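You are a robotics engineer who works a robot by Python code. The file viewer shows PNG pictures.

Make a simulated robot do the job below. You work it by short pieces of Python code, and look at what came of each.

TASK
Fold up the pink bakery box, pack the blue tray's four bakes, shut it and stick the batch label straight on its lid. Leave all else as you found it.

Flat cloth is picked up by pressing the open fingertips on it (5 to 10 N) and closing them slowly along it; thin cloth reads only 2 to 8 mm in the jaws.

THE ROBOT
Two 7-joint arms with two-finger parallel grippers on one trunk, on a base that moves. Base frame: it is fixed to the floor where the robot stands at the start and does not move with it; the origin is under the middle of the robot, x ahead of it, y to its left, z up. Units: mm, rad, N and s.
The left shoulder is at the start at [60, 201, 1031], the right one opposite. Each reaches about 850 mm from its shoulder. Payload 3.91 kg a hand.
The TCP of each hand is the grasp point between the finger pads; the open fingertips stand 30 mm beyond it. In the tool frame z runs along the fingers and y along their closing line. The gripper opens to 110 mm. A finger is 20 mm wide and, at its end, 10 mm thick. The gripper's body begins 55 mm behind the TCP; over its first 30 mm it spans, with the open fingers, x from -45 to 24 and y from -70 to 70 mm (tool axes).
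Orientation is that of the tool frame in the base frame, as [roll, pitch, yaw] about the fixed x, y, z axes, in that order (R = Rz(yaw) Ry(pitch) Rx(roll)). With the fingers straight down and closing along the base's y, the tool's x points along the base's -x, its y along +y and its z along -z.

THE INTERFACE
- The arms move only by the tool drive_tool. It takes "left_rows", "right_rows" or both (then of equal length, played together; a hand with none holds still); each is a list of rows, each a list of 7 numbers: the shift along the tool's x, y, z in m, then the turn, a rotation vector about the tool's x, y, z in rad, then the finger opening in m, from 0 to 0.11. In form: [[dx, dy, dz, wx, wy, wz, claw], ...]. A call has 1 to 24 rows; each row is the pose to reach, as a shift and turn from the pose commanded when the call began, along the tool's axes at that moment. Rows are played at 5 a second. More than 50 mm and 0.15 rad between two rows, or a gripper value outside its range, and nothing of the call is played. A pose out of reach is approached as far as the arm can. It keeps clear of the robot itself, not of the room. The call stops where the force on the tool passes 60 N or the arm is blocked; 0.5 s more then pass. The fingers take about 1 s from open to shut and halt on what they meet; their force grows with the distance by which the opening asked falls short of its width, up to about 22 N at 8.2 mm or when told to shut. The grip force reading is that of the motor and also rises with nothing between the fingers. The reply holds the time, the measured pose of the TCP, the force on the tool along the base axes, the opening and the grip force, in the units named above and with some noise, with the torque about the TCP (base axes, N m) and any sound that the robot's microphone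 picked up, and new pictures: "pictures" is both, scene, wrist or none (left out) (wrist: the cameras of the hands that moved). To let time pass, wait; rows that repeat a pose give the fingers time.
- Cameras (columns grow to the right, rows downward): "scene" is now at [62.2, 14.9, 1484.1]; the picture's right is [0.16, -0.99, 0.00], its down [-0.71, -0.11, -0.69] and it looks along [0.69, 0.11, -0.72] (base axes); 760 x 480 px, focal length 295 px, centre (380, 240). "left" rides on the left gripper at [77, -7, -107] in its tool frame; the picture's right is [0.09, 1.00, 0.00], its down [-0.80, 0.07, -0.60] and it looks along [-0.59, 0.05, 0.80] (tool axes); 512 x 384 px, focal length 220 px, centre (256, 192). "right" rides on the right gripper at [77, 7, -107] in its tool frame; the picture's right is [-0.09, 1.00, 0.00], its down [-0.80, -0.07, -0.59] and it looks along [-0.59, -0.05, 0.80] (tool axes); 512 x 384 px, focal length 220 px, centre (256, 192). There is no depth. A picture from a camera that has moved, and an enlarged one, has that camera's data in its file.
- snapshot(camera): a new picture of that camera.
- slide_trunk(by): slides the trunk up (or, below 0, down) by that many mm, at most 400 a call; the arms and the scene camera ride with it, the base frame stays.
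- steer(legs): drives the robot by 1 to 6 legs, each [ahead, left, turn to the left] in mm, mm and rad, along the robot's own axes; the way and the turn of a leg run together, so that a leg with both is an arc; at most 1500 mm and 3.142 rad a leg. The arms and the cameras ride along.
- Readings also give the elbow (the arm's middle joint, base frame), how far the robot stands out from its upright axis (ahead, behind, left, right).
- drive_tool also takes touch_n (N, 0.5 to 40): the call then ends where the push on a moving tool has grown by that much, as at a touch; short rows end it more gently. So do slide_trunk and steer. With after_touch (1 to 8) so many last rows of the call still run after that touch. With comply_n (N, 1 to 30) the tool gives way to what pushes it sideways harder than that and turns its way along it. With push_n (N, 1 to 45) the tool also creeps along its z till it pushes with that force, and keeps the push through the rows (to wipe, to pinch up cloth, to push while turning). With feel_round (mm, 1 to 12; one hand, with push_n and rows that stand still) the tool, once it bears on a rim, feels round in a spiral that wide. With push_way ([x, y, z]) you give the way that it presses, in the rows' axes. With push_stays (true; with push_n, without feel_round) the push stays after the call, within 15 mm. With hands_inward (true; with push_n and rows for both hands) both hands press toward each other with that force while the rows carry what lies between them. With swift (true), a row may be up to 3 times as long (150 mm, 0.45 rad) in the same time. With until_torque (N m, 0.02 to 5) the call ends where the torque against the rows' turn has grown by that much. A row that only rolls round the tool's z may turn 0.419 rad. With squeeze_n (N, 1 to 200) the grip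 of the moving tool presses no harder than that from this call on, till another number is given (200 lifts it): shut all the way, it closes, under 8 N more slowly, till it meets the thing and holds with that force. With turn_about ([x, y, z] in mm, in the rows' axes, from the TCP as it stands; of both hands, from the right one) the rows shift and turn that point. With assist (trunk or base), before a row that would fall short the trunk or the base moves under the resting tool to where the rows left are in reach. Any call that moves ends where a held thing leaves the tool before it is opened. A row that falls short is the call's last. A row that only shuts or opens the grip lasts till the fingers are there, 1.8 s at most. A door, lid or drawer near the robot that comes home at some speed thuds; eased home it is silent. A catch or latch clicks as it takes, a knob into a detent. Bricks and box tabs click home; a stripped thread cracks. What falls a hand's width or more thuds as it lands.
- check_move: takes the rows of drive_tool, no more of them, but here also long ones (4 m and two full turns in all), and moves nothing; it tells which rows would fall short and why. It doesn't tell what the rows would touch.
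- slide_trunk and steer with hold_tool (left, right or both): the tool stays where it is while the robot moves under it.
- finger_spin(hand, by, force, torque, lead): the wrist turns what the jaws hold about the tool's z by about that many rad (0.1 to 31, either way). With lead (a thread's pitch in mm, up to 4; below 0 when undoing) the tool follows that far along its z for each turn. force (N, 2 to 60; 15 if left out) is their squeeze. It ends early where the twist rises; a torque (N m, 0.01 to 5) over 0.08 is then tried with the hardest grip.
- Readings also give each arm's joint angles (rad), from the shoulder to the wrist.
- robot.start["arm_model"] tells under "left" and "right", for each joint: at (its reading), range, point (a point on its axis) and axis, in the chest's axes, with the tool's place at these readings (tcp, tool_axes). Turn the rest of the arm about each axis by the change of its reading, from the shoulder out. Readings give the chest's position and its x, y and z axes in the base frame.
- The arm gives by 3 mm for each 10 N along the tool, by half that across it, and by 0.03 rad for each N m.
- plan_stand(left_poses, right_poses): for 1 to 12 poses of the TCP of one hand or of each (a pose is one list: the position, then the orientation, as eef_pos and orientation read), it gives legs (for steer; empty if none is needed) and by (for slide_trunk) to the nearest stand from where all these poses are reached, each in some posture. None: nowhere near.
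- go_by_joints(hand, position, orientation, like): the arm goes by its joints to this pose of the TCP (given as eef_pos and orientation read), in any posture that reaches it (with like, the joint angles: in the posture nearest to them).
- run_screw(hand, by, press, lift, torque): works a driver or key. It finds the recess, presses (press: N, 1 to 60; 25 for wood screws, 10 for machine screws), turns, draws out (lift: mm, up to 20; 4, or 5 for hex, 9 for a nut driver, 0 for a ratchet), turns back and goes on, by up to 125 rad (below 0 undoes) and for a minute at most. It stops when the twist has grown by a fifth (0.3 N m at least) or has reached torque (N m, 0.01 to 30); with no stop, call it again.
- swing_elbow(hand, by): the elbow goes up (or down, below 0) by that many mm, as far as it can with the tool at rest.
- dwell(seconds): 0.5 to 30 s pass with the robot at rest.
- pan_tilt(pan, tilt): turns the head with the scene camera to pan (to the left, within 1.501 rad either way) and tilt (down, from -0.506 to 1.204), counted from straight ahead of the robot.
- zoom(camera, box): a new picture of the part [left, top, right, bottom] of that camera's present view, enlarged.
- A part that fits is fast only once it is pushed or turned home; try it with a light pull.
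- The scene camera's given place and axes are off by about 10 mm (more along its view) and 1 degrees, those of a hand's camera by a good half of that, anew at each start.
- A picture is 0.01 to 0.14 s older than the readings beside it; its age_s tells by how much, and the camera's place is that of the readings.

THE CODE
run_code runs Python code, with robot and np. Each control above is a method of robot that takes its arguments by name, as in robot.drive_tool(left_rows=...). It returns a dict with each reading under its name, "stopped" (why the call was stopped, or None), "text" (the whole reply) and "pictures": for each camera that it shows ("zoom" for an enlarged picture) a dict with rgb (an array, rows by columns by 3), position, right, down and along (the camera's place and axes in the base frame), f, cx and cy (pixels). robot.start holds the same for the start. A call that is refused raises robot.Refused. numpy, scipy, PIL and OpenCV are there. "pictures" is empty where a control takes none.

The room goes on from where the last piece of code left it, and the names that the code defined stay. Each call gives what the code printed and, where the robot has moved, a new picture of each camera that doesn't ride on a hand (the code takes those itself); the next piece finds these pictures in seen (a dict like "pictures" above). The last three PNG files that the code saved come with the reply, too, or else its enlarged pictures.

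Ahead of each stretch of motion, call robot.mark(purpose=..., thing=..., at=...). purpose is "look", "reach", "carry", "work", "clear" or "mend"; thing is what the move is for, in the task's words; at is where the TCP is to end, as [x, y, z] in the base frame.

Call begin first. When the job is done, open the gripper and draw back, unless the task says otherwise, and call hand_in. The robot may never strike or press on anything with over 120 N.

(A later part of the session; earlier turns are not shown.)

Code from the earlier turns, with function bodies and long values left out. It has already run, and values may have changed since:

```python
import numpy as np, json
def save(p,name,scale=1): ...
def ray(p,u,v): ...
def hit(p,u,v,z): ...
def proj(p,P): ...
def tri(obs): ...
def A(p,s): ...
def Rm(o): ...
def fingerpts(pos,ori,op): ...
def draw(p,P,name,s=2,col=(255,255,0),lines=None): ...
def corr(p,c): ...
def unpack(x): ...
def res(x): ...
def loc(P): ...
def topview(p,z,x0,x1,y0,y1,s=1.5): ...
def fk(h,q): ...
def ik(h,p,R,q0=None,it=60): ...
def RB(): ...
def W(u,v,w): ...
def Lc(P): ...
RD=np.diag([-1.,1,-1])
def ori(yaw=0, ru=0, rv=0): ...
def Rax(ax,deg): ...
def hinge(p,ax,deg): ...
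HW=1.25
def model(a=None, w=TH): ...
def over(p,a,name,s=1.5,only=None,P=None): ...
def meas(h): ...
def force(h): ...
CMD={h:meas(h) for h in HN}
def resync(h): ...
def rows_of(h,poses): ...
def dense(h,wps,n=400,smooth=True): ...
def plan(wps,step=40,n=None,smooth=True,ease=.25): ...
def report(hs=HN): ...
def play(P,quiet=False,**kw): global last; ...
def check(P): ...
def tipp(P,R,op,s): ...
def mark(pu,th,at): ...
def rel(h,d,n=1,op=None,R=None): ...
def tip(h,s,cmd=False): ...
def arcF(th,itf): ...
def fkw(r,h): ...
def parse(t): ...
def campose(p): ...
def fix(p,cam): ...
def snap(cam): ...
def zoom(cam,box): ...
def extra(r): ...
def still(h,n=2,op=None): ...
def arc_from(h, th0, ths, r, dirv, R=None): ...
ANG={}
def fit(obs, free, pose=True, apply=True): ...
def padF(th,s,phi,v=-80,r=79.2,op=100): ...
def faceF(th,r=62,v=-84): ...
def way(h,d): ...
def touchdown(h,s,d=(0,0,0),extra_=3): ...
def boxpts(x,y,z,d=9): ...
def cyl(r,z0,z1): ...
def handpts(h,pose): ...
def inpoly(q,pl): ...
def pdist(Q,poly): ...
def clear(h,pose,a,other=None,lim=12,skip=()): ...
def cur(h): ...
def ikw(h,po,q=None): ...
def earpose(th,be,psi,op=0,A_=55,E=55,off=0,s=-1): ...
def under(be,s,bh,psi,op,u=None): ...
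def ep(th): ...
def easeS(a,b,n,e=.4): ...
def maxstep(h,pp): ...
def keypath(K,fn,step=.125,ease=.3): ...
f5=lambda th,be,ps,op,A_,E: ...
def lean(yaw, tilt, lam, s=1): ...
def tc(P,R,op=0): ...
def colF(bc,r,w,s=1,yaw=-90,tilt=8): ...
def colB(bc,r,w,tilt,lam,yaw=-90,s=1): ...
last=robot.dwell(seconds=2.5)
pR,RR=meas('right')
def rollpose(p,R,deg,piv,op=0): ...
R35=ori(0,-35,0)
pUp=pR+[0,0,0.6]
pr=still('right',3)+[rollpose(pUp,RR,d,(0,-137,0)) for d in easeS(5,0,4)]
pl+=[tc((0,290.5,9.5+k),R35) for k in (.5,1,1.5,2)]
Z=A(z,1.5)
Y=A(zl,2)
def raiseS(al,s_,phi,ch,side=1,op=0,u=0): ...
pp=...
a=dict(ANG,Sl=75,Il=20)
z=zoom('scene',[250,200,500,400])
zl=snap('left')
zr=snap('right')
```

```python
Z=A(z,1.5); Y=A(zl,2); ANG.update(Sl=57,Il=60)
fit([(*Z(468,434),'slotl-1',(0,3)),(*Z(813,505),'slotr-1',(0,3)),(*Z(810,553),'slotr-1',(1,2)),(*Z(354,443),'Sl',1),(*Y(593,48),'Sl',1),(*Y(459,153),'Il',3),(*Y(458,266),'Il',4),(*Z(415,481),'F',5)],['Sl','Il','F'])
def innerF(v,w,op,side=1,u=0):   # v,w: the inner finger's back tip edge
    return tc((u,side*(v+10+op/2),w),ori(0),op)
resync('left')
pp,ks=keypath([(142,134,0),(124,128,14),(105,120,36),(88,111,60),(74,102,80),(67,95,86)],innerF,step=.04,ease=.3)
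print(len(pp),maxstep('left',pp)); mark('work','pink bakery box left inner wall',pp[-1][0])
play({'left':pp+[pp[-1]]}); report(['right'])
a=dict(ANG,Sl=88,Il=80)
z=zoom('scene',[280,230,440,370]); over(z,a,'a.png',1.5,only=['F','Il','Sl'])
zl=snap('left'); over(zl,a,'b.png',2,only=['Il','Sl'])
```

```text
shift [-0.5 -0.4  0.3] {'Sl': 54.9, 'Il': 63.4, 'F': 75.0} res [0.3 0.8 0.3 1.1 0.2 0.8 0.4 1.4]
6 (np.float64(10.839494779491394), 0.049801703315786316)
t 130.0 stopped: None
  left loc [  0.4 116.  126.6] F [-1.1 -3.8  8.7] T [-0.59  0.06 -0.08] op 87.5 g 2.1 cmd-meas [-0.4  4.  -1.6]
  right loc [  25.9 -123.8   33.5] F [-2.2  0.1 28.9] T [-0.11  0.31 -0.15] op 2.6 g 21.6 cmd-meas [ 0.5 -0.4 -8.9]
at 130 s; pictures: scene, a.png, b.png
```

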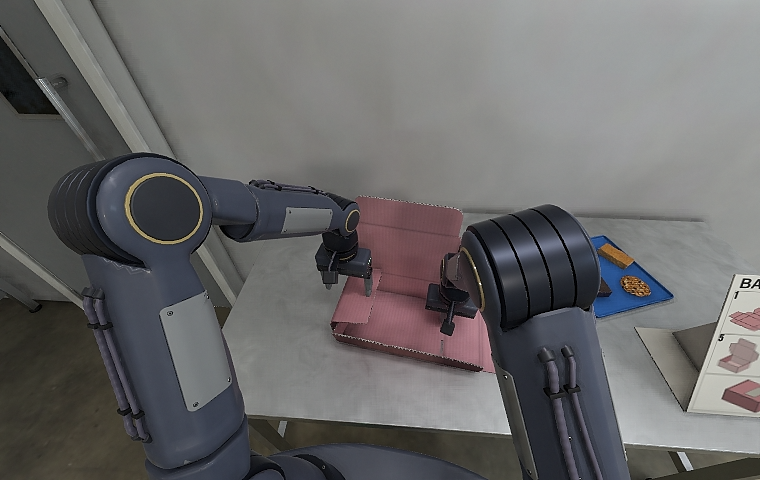

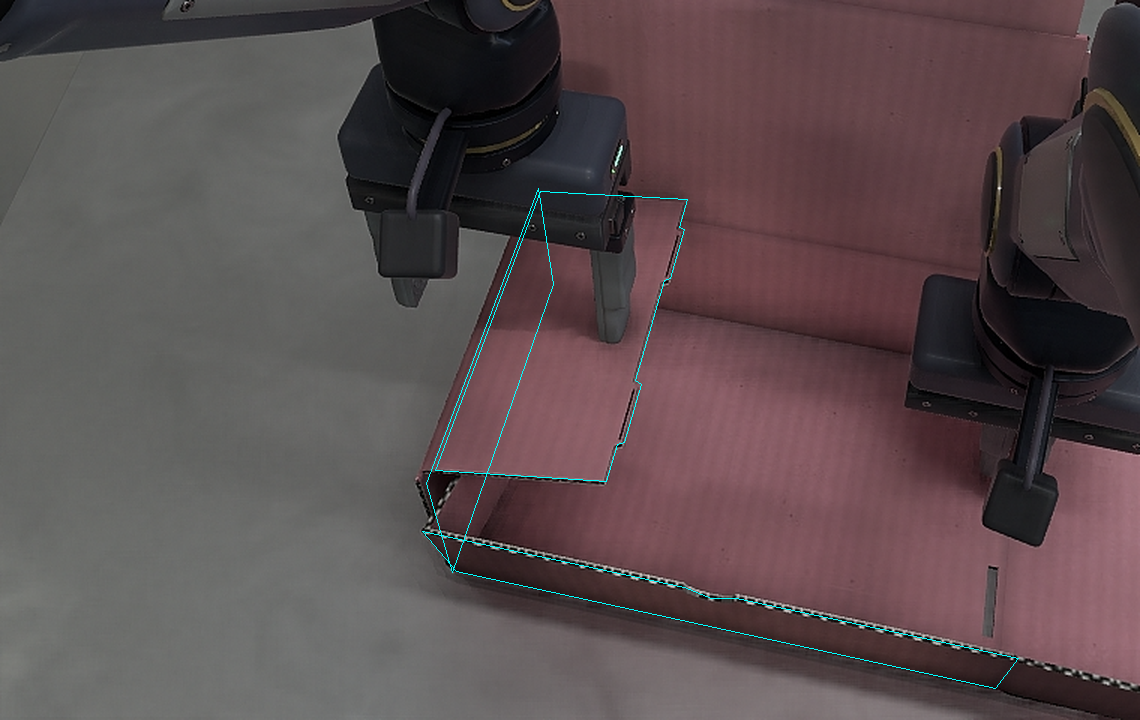

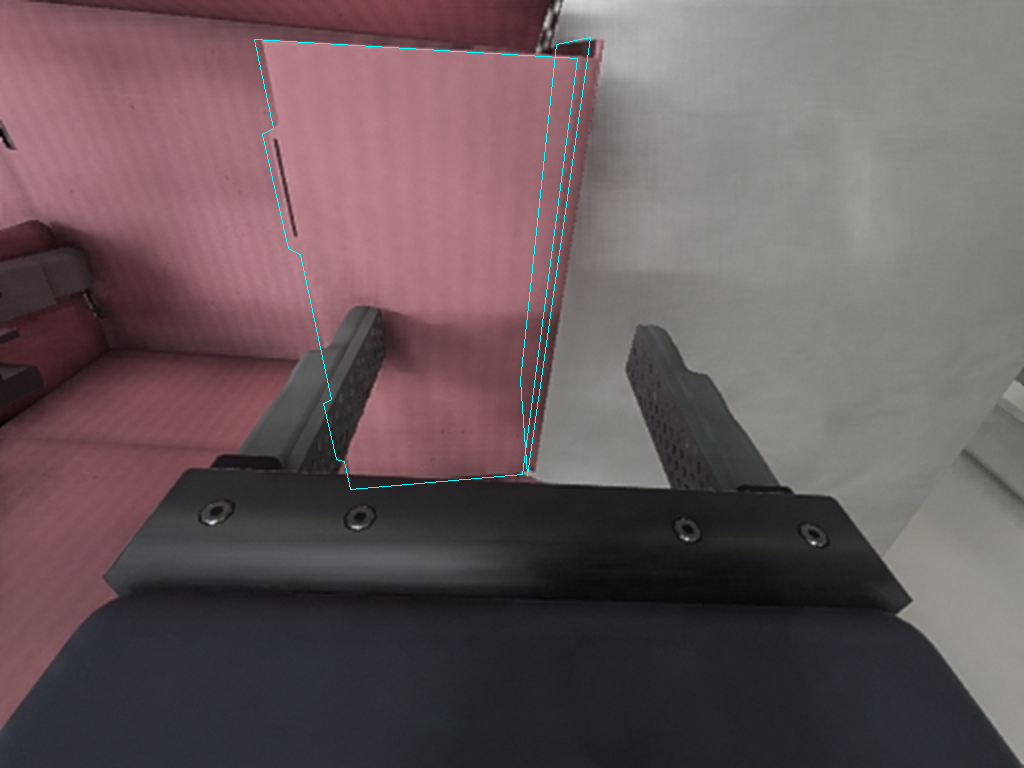

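```python
z=zoom('scene',[318,305,378,350]); save(z,'a.png',1.5)
zl2=zoom('left',[230,0,330,75]); save(zl2,'b.png',2)
print(last['text'])
```

```text
time: 130.0
left_eef_pos: [683.6, 391.5, 927.2]
left_orientation: [-3.121, 0.002, 2.972]
left_ft_force: [-1.7, -3.6, 8.7]
left_torque: [-0.57, 0.16, -0.08]
left_opening: 87.5
left_grasp_force: 2.1
left_joint angles: [-0.209, 0.548, -0.061, 1.74, -0.368, 0.941, 0.325]
left_elbow: [462.1, 520.1, 1313.9]
right_eef_pos: [669.5, 150.8, 834.1]
right_orientation: [3.139, 0.134, 2.965]
right_ft_force: [-2.1, 0.5, 28.9]
right_still pressing with: 30
right_torque: [-0.06, 0.32, -0.15]
right_opening: 2.6
right_grasp_force: 21.6
right_joint angles: [-0.805, 0.967, -0.705, 1.789, 0.36, 0.541, 0.093]
right_elbow: [449.4, 173.4, 1280.8]
left joints allow a turn about the tool's z of: [3.84, -3.491]
trunk travel left (down, up): [-475.0, 115.0]
robot x, y, heading: [204.6, 277.5, -0.104]
stands out: [518.0, 287.0, 331.0, 299.0]
chest position: [204.8, 278.7, 1031.5]
chest axes: [[0.9945, -0.105, 0.0002], [0.105, 0.9945, -0.0003], [-0.0002, 0.0003, 1.0]]
head pan, tilt: [0.159, 0.801]
at 130 s; pictures: a.png, b.png
```

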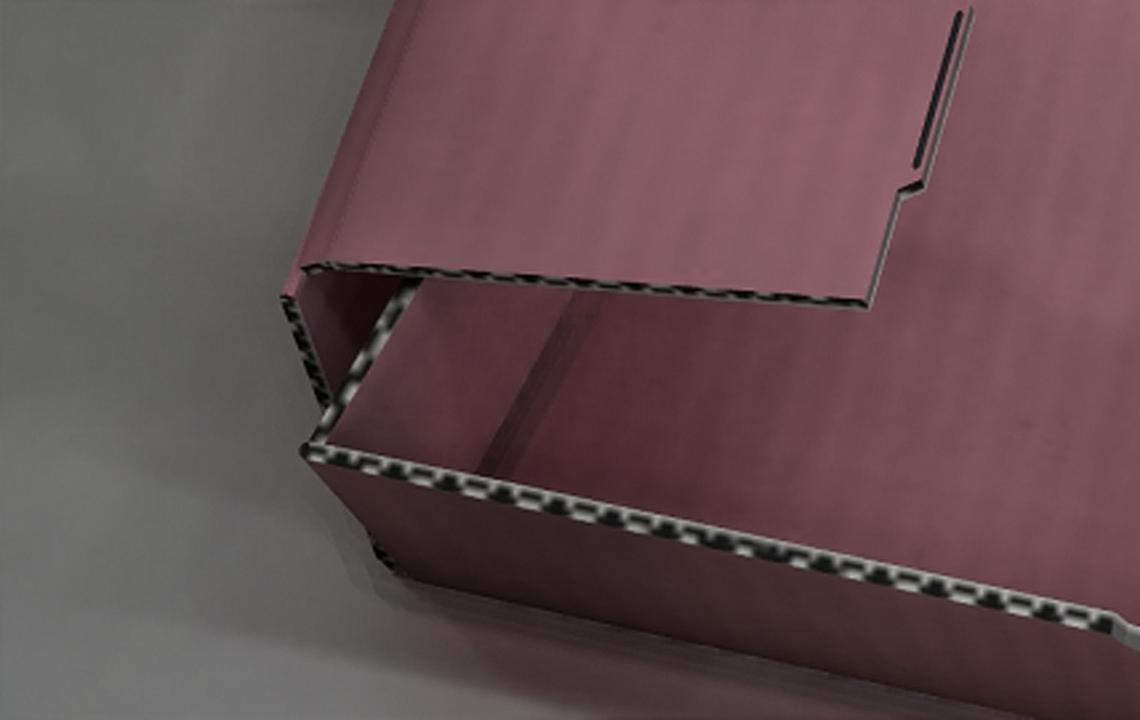

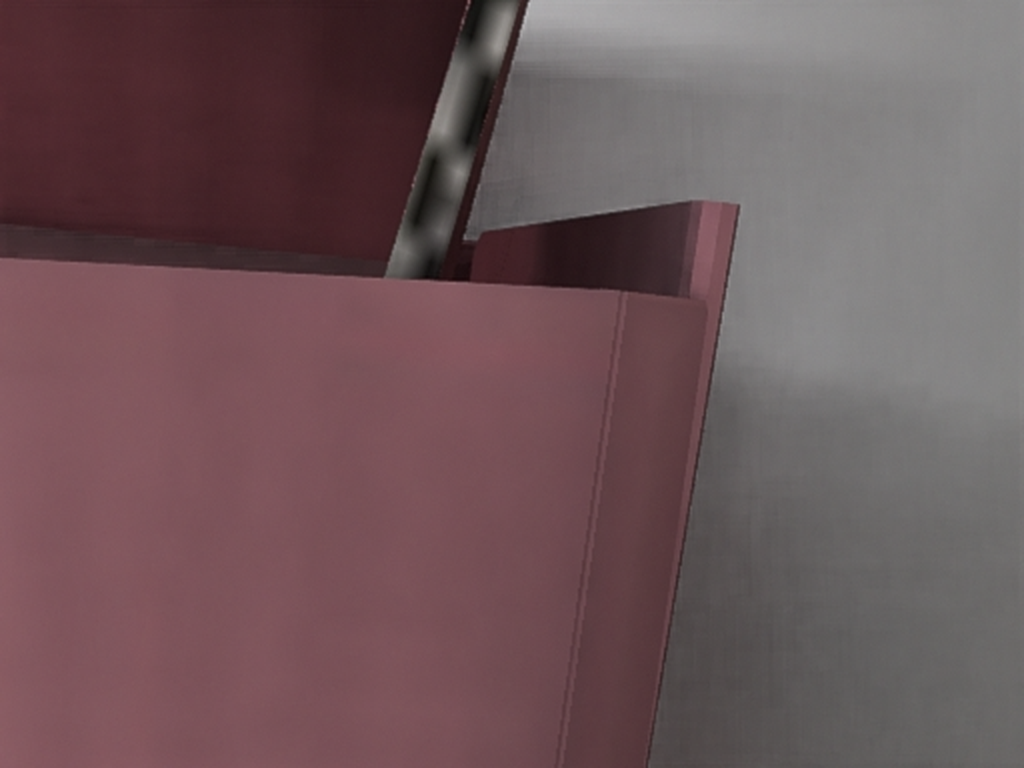

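```python
Z=A(z,1.5); Y=A(zl,2); Y2=A(zl2,2); ANG.update(Sl=86,Il=84,EFl=103)
fit([(*Z(287,297),'Sl',1),(*Z(868,306),'Il',1),(*Z(310,448),'F',5),(*Y2(722,204),'Sl',1),(*Y(262,41),'Il',1),(*Z(1112,622),'F',4)],['Sl','Il','F'],pose=False)
print(model(ANG)['Il'][:2])
def outerF(u,v,w,yaw,tilt,op,side=1):
    R=RB()@Rax('z',side*yaw)@Rax('x',-side*tilt)@RD
    return tipp(W(u,side*v,w),R,op,side)
def innertip(po,side=1):
    p,R,o=po; return np.array([Lc(p+R@[x,-side*(o/2+y),30]) for x in (-10,10) for y in (0,10)])
resync('left'); print(tip('left',1),tip('left',1,True))
KS=[(0.4,158.5,95.5,0,0,86),(-25,160,93,10,5,90),(-62,157,81,24,14,93),(-95,143,69,38,22,96),(-108,134,62,45,25,97),(-100,130.5,62,45,25,94),(-87,130,62,45,25,88)]
for k in KS:
    po=outerF(*k); it=innertip(po); print(k,it.mean(0).round(1),it[:,2].min().round(1),clear('left',po,dict(ANG,Il=ANG['Il']-5),cur('right'),lim=7))
pp,ks=keypath(KS,outerF,step=.1,ease=.2); check({'left':pp})
```

```text
shift [ 0.  0. -0.] {'Sl': 86.4, 'Il': 82.8, 'F': 75.5} res [1.9 0.8 0.9 0.8 1.5 1.1]
[[-81.3   129.841  85.777]
 [-79.     52.541 100.556]]
[  0.628 158.362  95.721] [  0.794 158.91   93.123]
(0.4, 158.5, 95.5, 0, 0, 86) [ 0.4 67.5 95.5] 95.5 [('f-', 'Il', -1)]
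(-25, 160, 93, 10, 5, 90) [ -8.6  66.8 101.3] 100.8 [('f-', 'Il', -1)]
(-62, 157, 81, 24, 14, 93) [-23.3  70.1 104.7] 103.5 [('f-', 'Il', -1)]
(-95, 143, 69, 38, 22, 96) [-37.3  69.2 106.8] 105.0 [('f-', 'Il', -1)]
(-108, 134, 62, 45, 25, 97) [-42.6  68.6 105.1] 103.0 [('f-', 'Il', -1)]
(-100, 130.5, 62, 45, 25, 94) [-36.6  67.1 103.8] 101.7 [('f+', 'F', 0), ('f+', 'EFl', 0), ('f-', 'Il', -1)]
(-87, 130, 62, 45, 25, 88) [-27.4  70.4 101.3] 99.2 [('f+', 'F', 2), ('f+', 'EFl', -1), ('f+', 'Sl', -1), ('f-', 'Il', -1)]
12 rows; every row is in reach
at 130 s; pictures: scene
```

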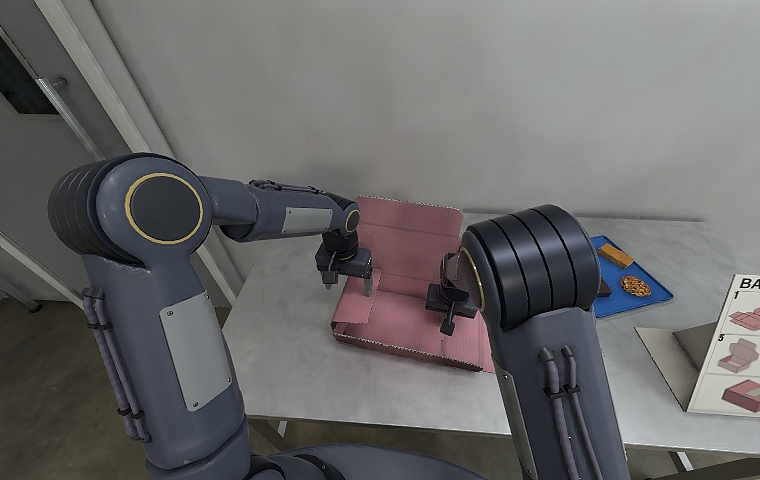

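```python
KS=[(0.8,158.9,93.1,0,0,86),(-25,160,94,10,5,90),(-62,157,82,24,14,93),(-95,144,70,38,22,96),(-108,135,63,45,25,97)]
pp,ks=keypath(KS,outerF,step=.115,ease=.25)
mark('mend','pink bakery box front wall',pp[-1][0])
play({'left':pp}); print(tip('left',1)); report(['right'])
zl=snap('left'); over(zl,ANG,'b.png',2,only=['Il','Sl','F'])
z=zoom('scene',[300,280,400,360]); save(z,'a.png',1.5)
```

```text
t 132.9 stopped: None
  left loc [-86.4 116.1 111.2] F [-0.1 -0.   1.5] T [-0.1  -0.05  0.04] op 97.2 g 0.4 cmd-meas [ 0.6 -3.2 -0.5]
[-108.673  138.664   63.791]
  right loc [  25.9 -123.8   33.5] F [-1.7 -1.4 28.3] T [-0.13  0.25 -0.17] op 2.6 g 21.3 cmd-meas [ 0.5 -0.4 -8.9]
at 133 s; pictures: scene, b.png, a.png
```

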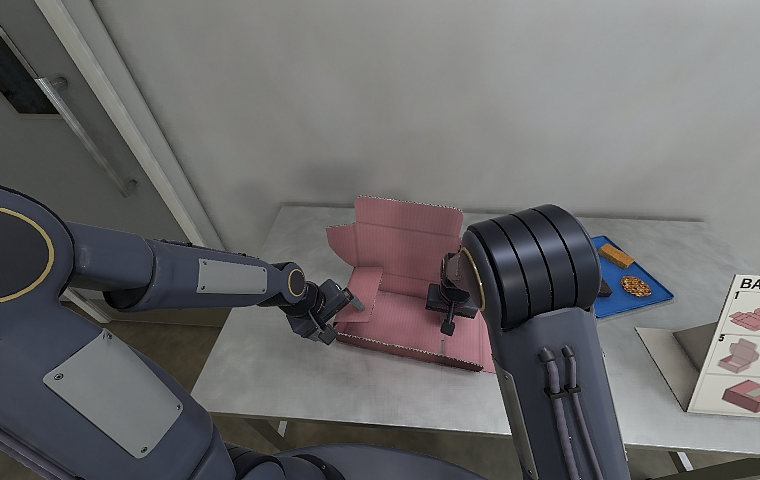

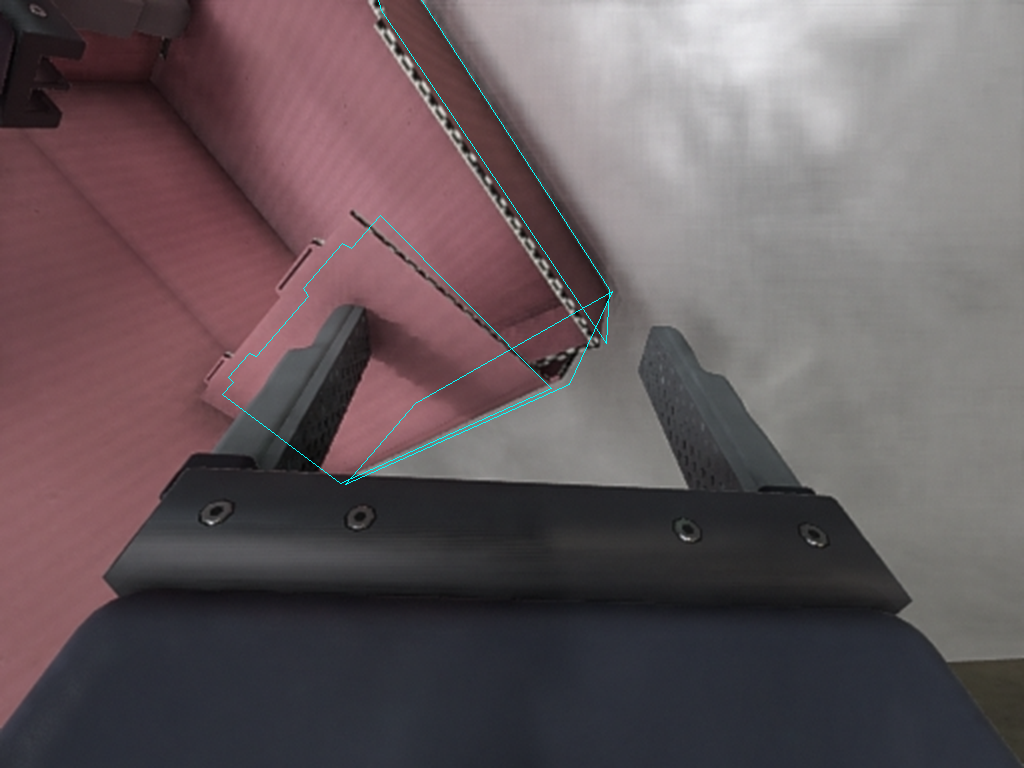

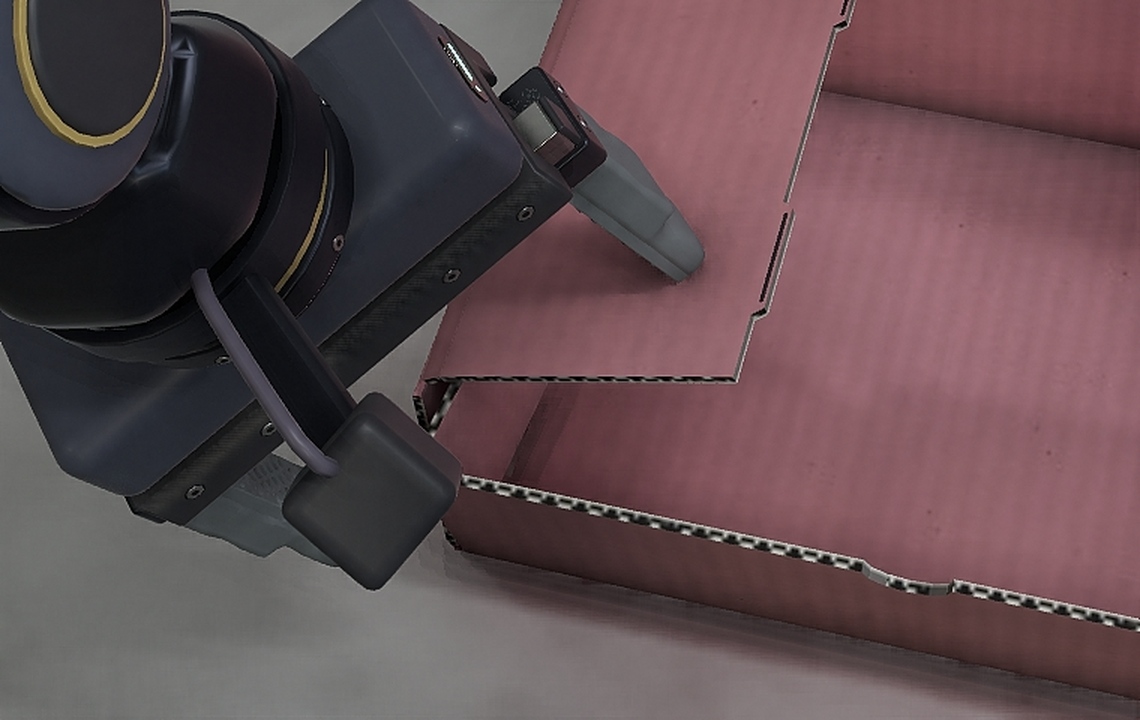

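```python
resync('left')
KS=[(-108.7,138.6,63.8,45,25,97),(-101,131.5,63.5,45,25,94),(-94,130.3,63.3,45,25,91),(-87.5,130,63,45,25,88)]
pp=[outerF(*k) for k in KS[1:]]
mark('work','pink bakery box front wall',pp[-1][0])
play({'left':pp+[pp[-1]]*2}); print(tip('left',1)); report(['right'])
zl=zoom('left',[150,60,390,240]); over(zl,dict(ANG,F=90,Sl=90,Il=75),'b.png',2,only=['Il','Sl','F'])
z=zoom('scene',[300,280,400,360]); over(z,dict(ANG,F=90,Sl=90,Il=75),'a.png',1.5,only=['F'])
```

```text
t 134.0 stopped: None
  | left_mean force: [-1.32, 0.7, 1.88]
  | right_mean force: [-2.33, -1.07, 28.02]
  left loc [-67.8 110.5 108.8] F [-0.8  0.4  1.5] T [-0.02  0.03 -0.03] op 87.9 g 0.2 cmd-meas [-0.5  0.3 -0. ]
[-86.988 130.071  63.173]
  right loc [  25.9 -123.8   33.5] F [-1.8 -1.3 28.5] T [-0.14  0.3  -0.16] op 2.6 g 21.5 cmd-meas [ 0.5 -0.4 -8.9]
at 134 s; pictures: scene, b.png, a.png
```

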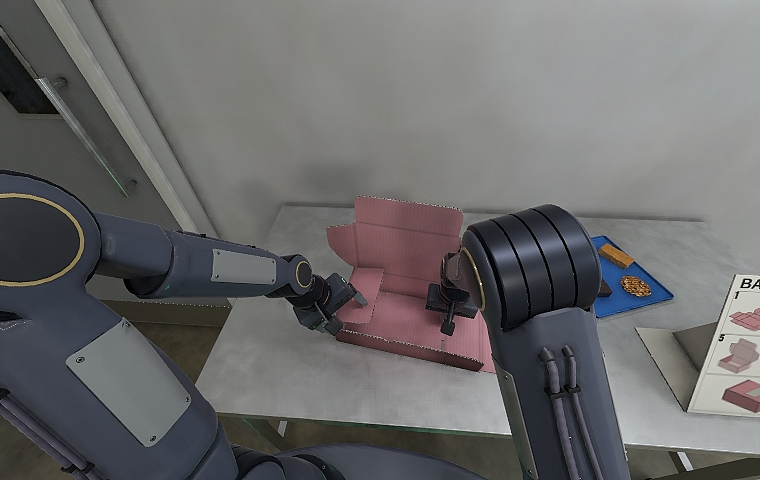

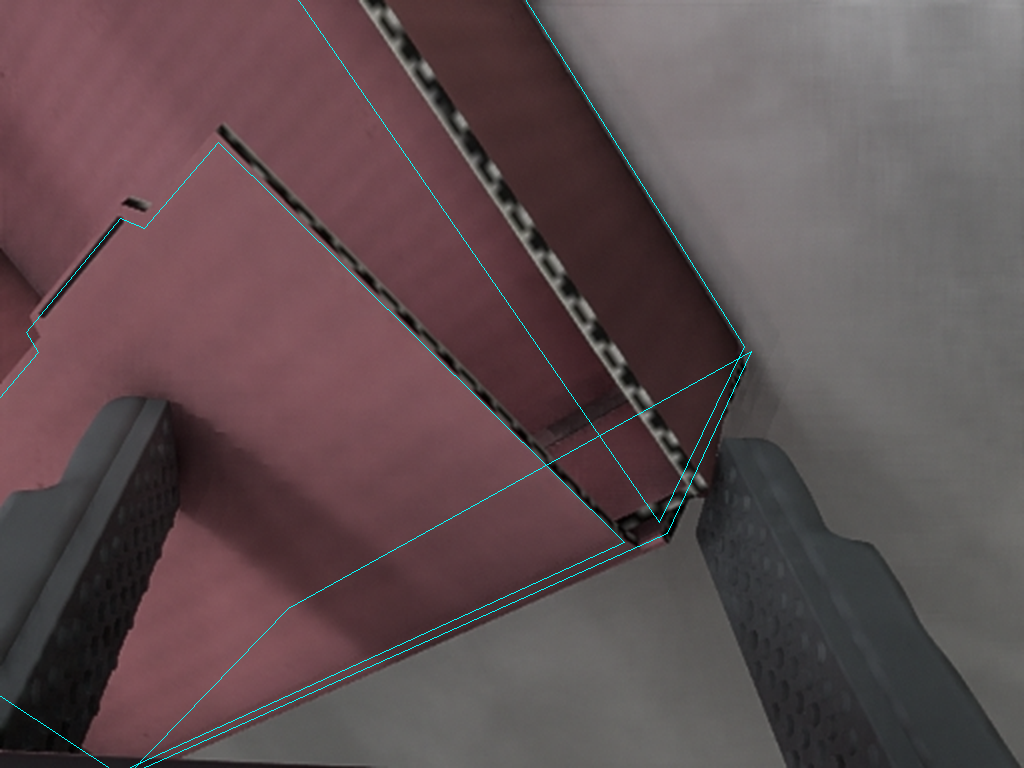

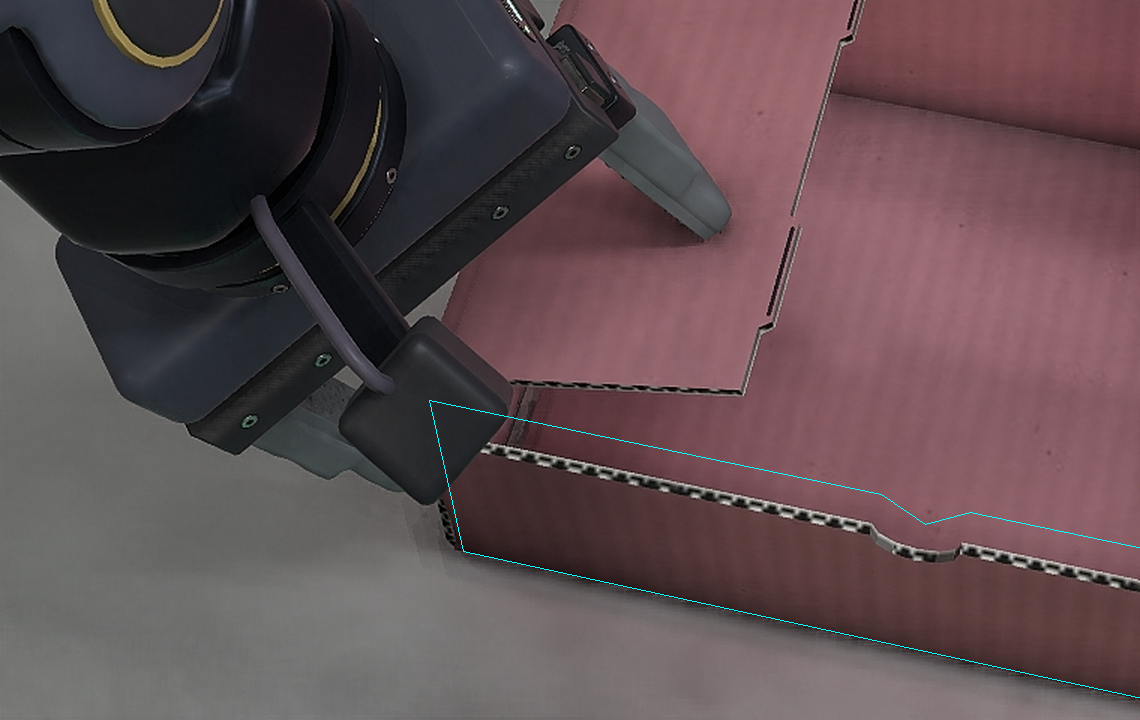

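```python
KS=[(-87,127,63,45,25,86),(-86.5,126,62,45,21,84),(-86.5,126,61,45,16,83),(-86.5,126,59.5,45,11,82),(-86.5,126,57.5,45,6,82),(-86.5,126,55.5,45,2,81),(-86.5,126,54,45,0,81)]
pp=[outerF(*k) for k in KS]
for po in pp: print(innertip(po).mean(0).round(1),end=' ')
mark('work','pink bakery box left inner wall',pp[-1][0])
play({'left':pp},touch_n=13); print(tip('left',1)); report(['right'])
a=dict(ANG,F=88,Sl=90,Il=125)
zl=zoom('left',[150,60,390,240]); over(zl,a,'b.png',2,only=['Il','Sl','F'])
z=zoom('scene',[300,260,420,360]); over(z,a,'a.png',1.5,only=['F','Il'])
```

```text
[-28.7  68.7 101.5] [-27.7  67.2  93.9] [-26.7  66.2  85.3] [-26.1  65.6  76.1] [-25.3  64.8  66.6] [-25.7  65.2  58.5] [-25.7  65.2  54. ] t 136.1 stopped: None
  left loc [-59.1  98.3  83.8] F [-3.1  5.3  4. ] T [ 0.04  0.01 -0.1 ] op 82.2 g 3.6 cmd-meas [ 1.2 -1.   0.2]
[-87.698 127.319  54.149]
  right loc [  25.9 -123.8   33.5] F [-1.9 -1.  28.5] T [-0.17  0.29 -0.13] op 2.6 g 22.3 cmd-meas [ 0.5 -0.4 -8.9]
at 136 s; pictures: scene, b.png, a.png
```

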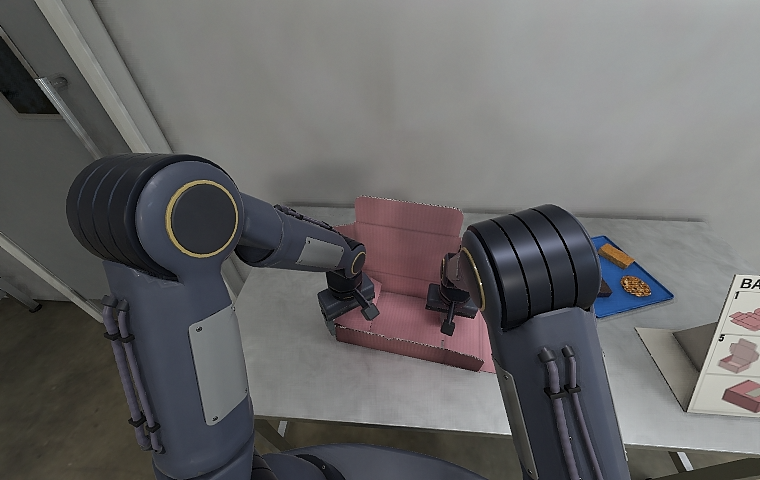

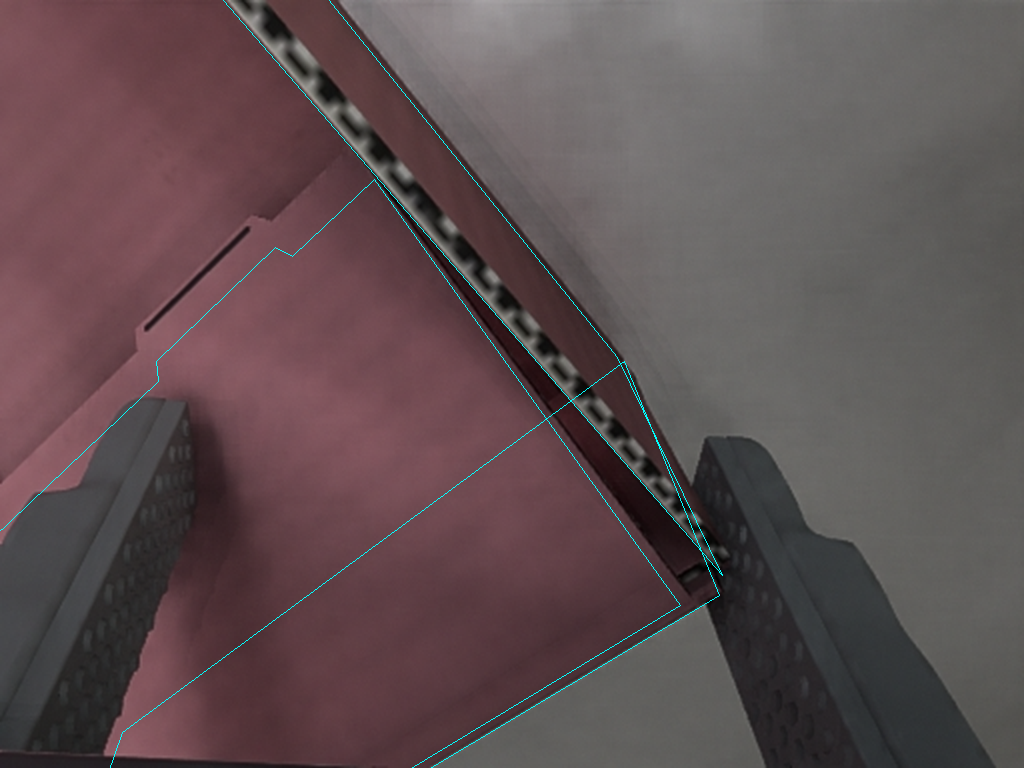

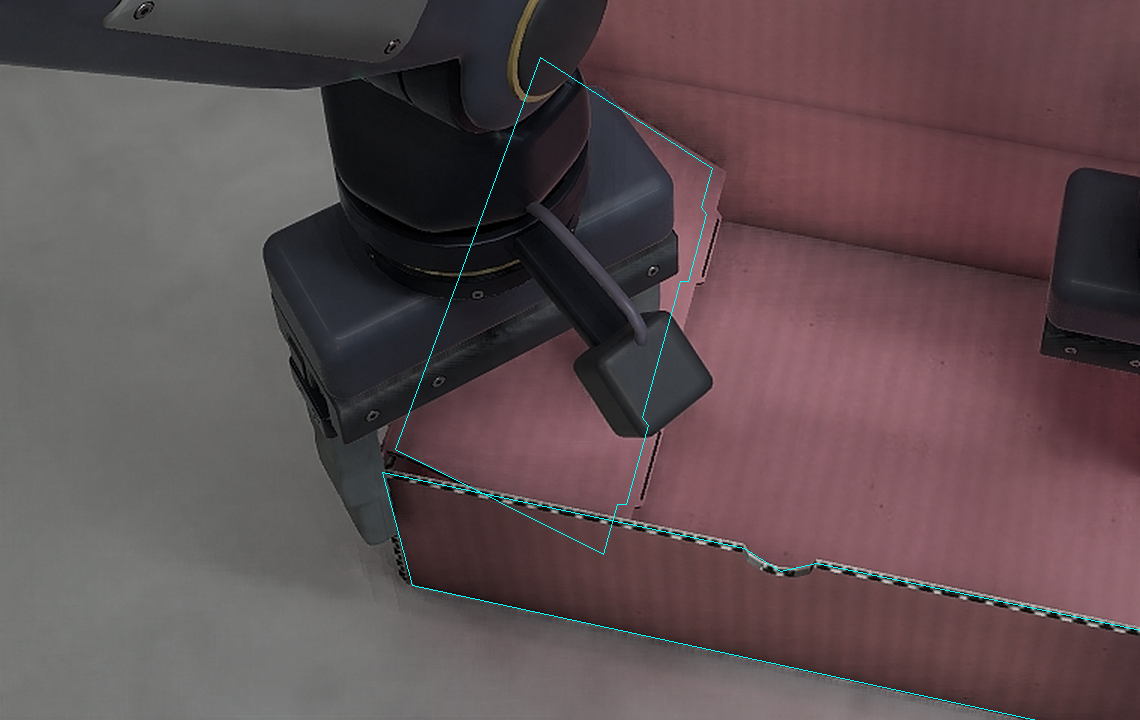

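```python
KS=[(-86.5,126,54,45,0,81),(-86.5,127,46,45,0,74),(-86.5,128,40,44,0,66),(-78,135.3,38,30,0,58),(-55,133.8,36,14,0,47),(-30,131,34,0,0,38)]
pp,ks=keypath(KS,outerF,step=.085,ease=.25); print(len(pp))
mark('work','pink bakery box left inner wall',pp[-1][0])
play({'left':pp}); print(tip('left',1),tip('left',-1)); report(['right'])
a=dict(ANG,F=86,Sl=90,Il=147)
zl=zoom('left',[150,20,390,200]); over(zl,a,'b.png',2,only=['Il','Sl','F'])
z=zoom('scene',[300,260,420,360]); over(z,a,'a.png',1.5,only=['F','Il'])
```

```text
13
t 139.7 stopped: None
  left loc [-28.7 112.2  65.3] F [ 0.4 -1.6  1. ] T [-0.14  0.03  0.  ] op 38.4 g 1.1 cmd-meas [-1.3 -0.2 -1.3]
[-28.579 131.345  35.407] [-28.734  93.346  35.194]
  right loc [  26.1 -123.7   33.5] F [-2.6  0.1 30. ] T [-0.13  0.32 -0.26] op 2.6 g 22.0 cmd-meas [ 0.3 -0.4 -8.9]
at 140 s; pictures: scene, b.png, a.png
```

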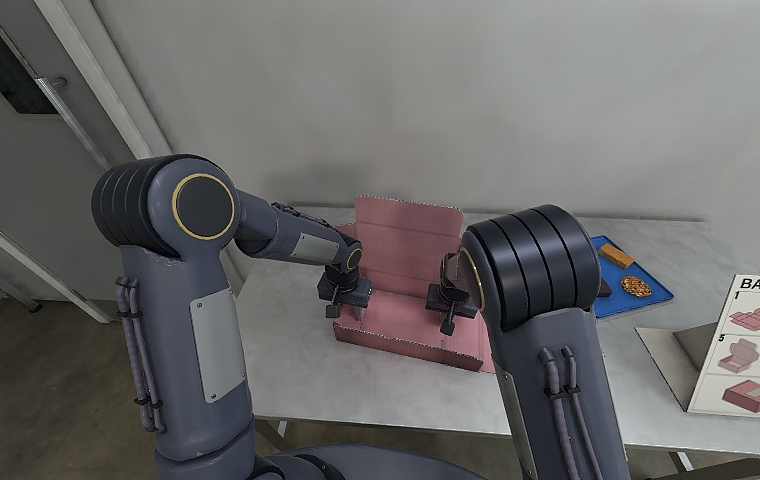

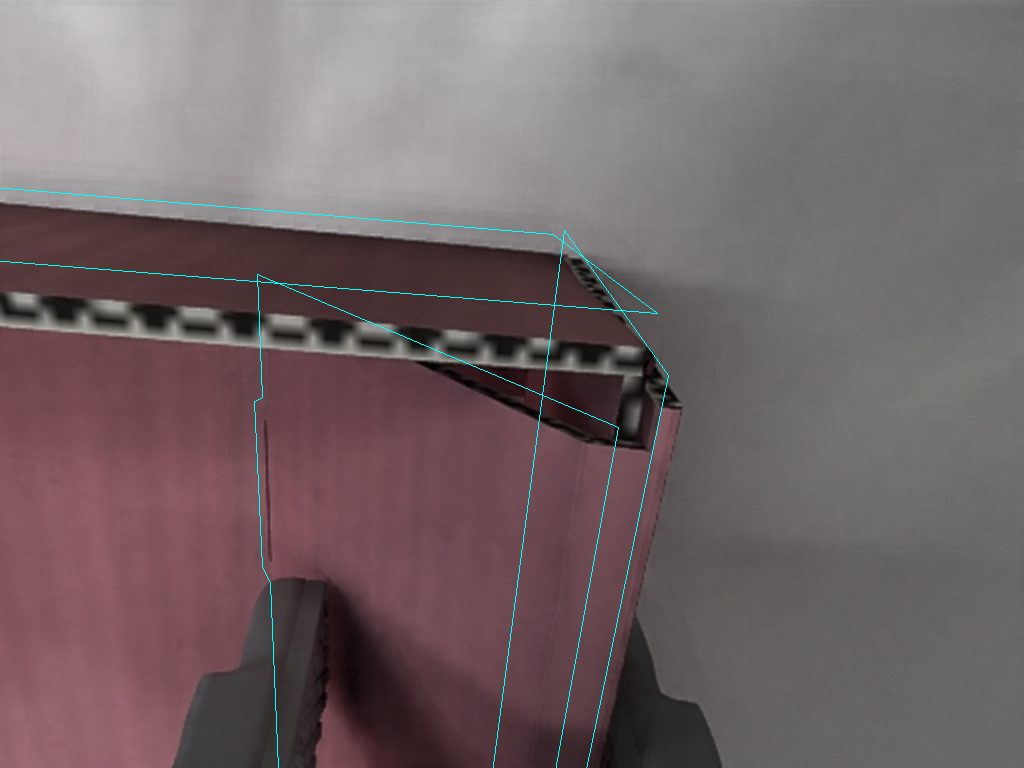

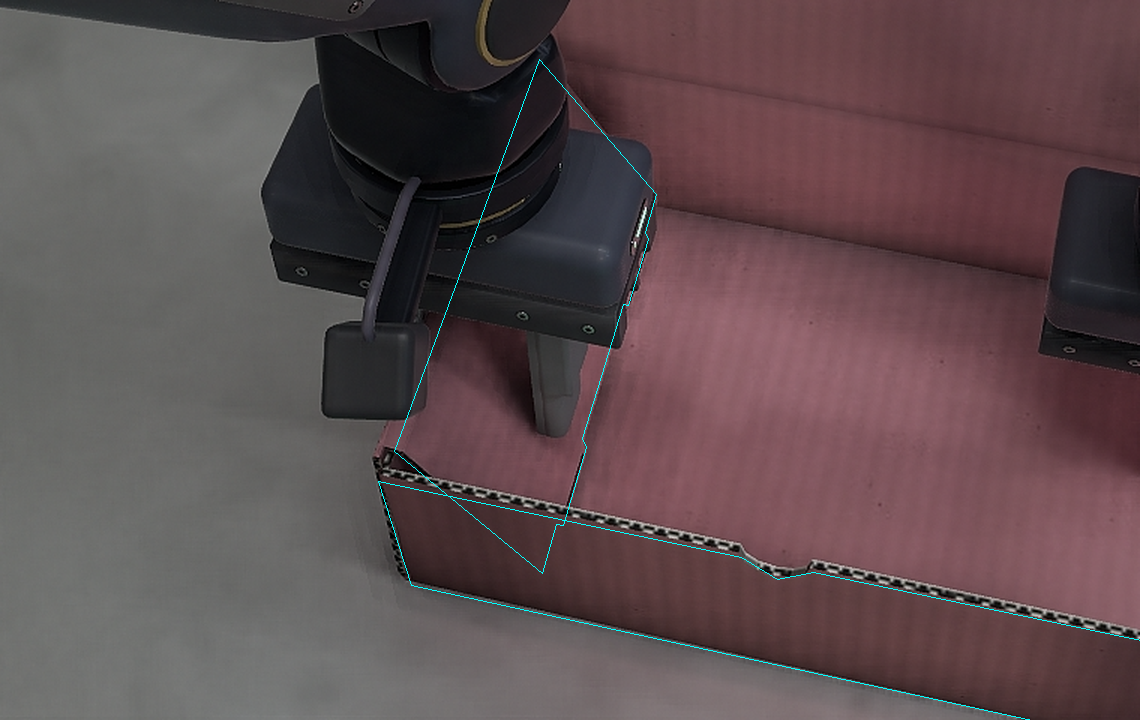

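```python
resync('left')
pp=[tc((u,v,w),ori(0),op) for u,v,w,op in [(-26,115,31,31),(-23,118.5,27,24),(-20,121.5,23,18),(-18,124,20,13),(-17,125.6,19,8),(-17,125.8,18,0)]]
mark('work','pink bakery box left inner wall (tabs)',pp[-1][0])
play({'left':pp+[pp[-1]]*2},squeeze_n=200); report(['right'])
a=dict(ANG,F=88,Sl=90,Il=180)
zl=zoom('left',[170,0,370,170]); save(zl,'b.png',2)
z=zoom('scene',[310,270,400,350]); over(z,a,'a.png',1.5,only=['F','slotl1','slotl-1'])
```

```text
t 141.4 stopped: None
  | left_mean force: [-16.42, -7.74, 28.0]
  | right_mean force: [3.34, 1.93, 30.07]
  left loc [-23.2 120.9  59.2] F [-16.  -10.5  28.3] T [-0.68  0.33 -0.3 ] op 24.6 g 20.2 cmd-meas [  6.2   4.9 -11.2]
  right loc [  26.2 -123.6   33.4] F [ 2.4  1.2 29.2] T [-0.2   0.44 -0.49] op 2.6 g 21.7 cmd-meas [ 0.1 -0.5 -8.8]
at 141 s; pictures: scene, b.png, a.png
```

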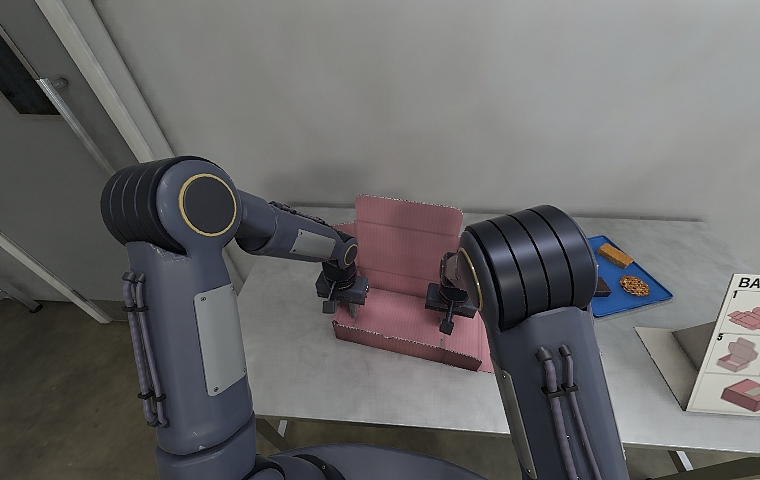

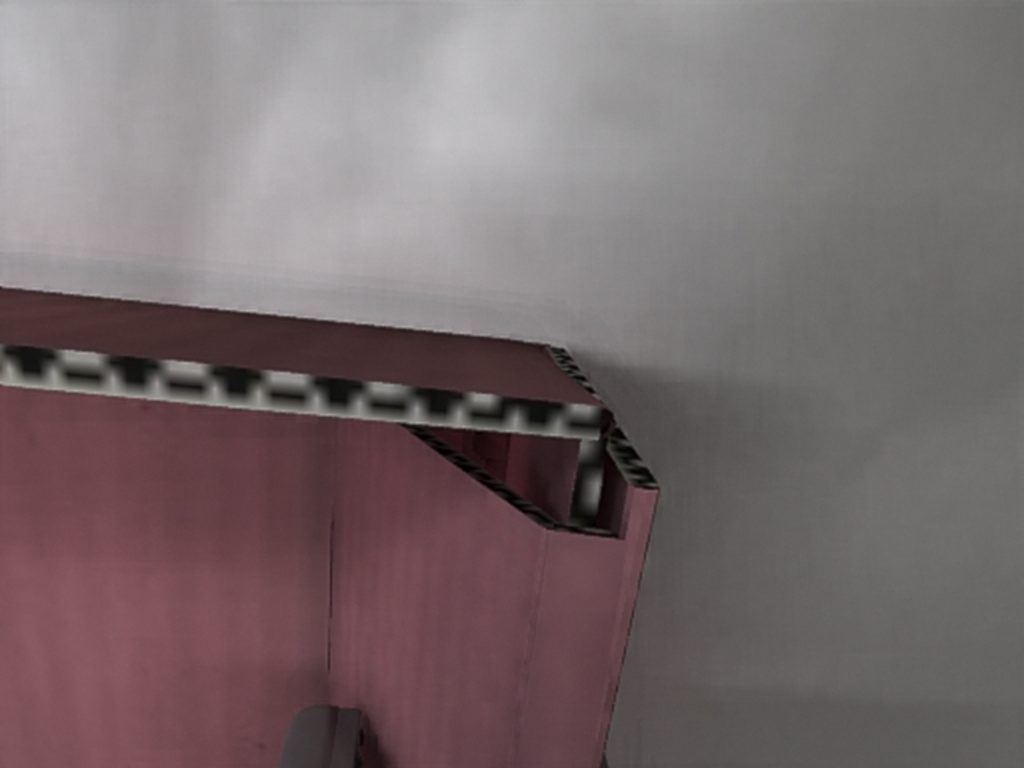

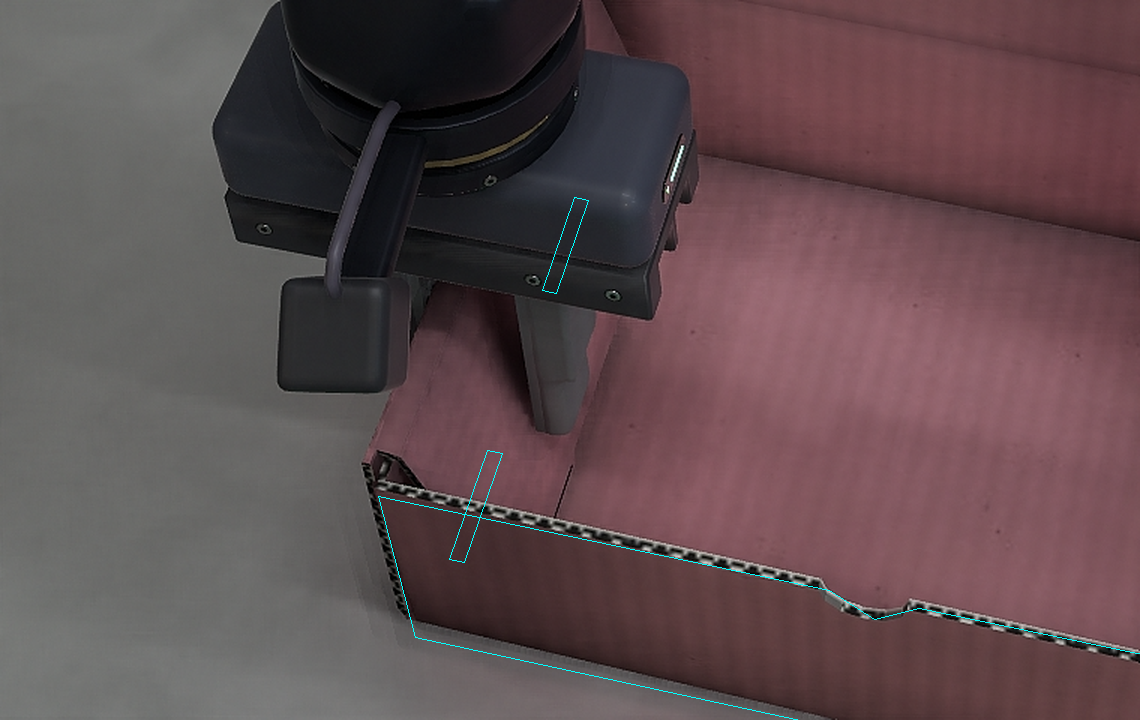

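```python
p,R=meas('left'); tgt=p+RB()@np.array([0,1.5,1.0])
pp=[(CMD['left'][0]+(tgt-CMD['left'][0])*f,CMD['left'][1],0) for f in (.5,.85,1,1,1)]
play({'left':pp}); report(['right']); print(tip('left',1))
zl=zoom('left',[170,0,370,170]); save(zl,'b.png',2)
z=zoom('scene',[310,270,400,350]); save(z,'a.png',1.5)
```

```text
t 142.5 stopped: None
  | left_mean force: [-0.82, -5.18, 0.38]
  | right_mean force: [-2.59, -0.22, 28.45]
  left loc [-23.6 119.5  59.2] F [ 0.8 -6.   0.6] T [-0.55  0.08 -0.25] op 23.9 g 18.2 cmd-meas [0.4 2.9 1. ]
  right loc [  26.2 -123.6   33.5] F [-2.4 -0.8 29.1] T [-0.09  0.27 -0.44] op 2.6 g 21.9 cmd-meas [ 0.1 -0.5 -8.9]
[-23.823 119.117  29.204]
at 143 s; pictures: scene, b.png, a.png
```

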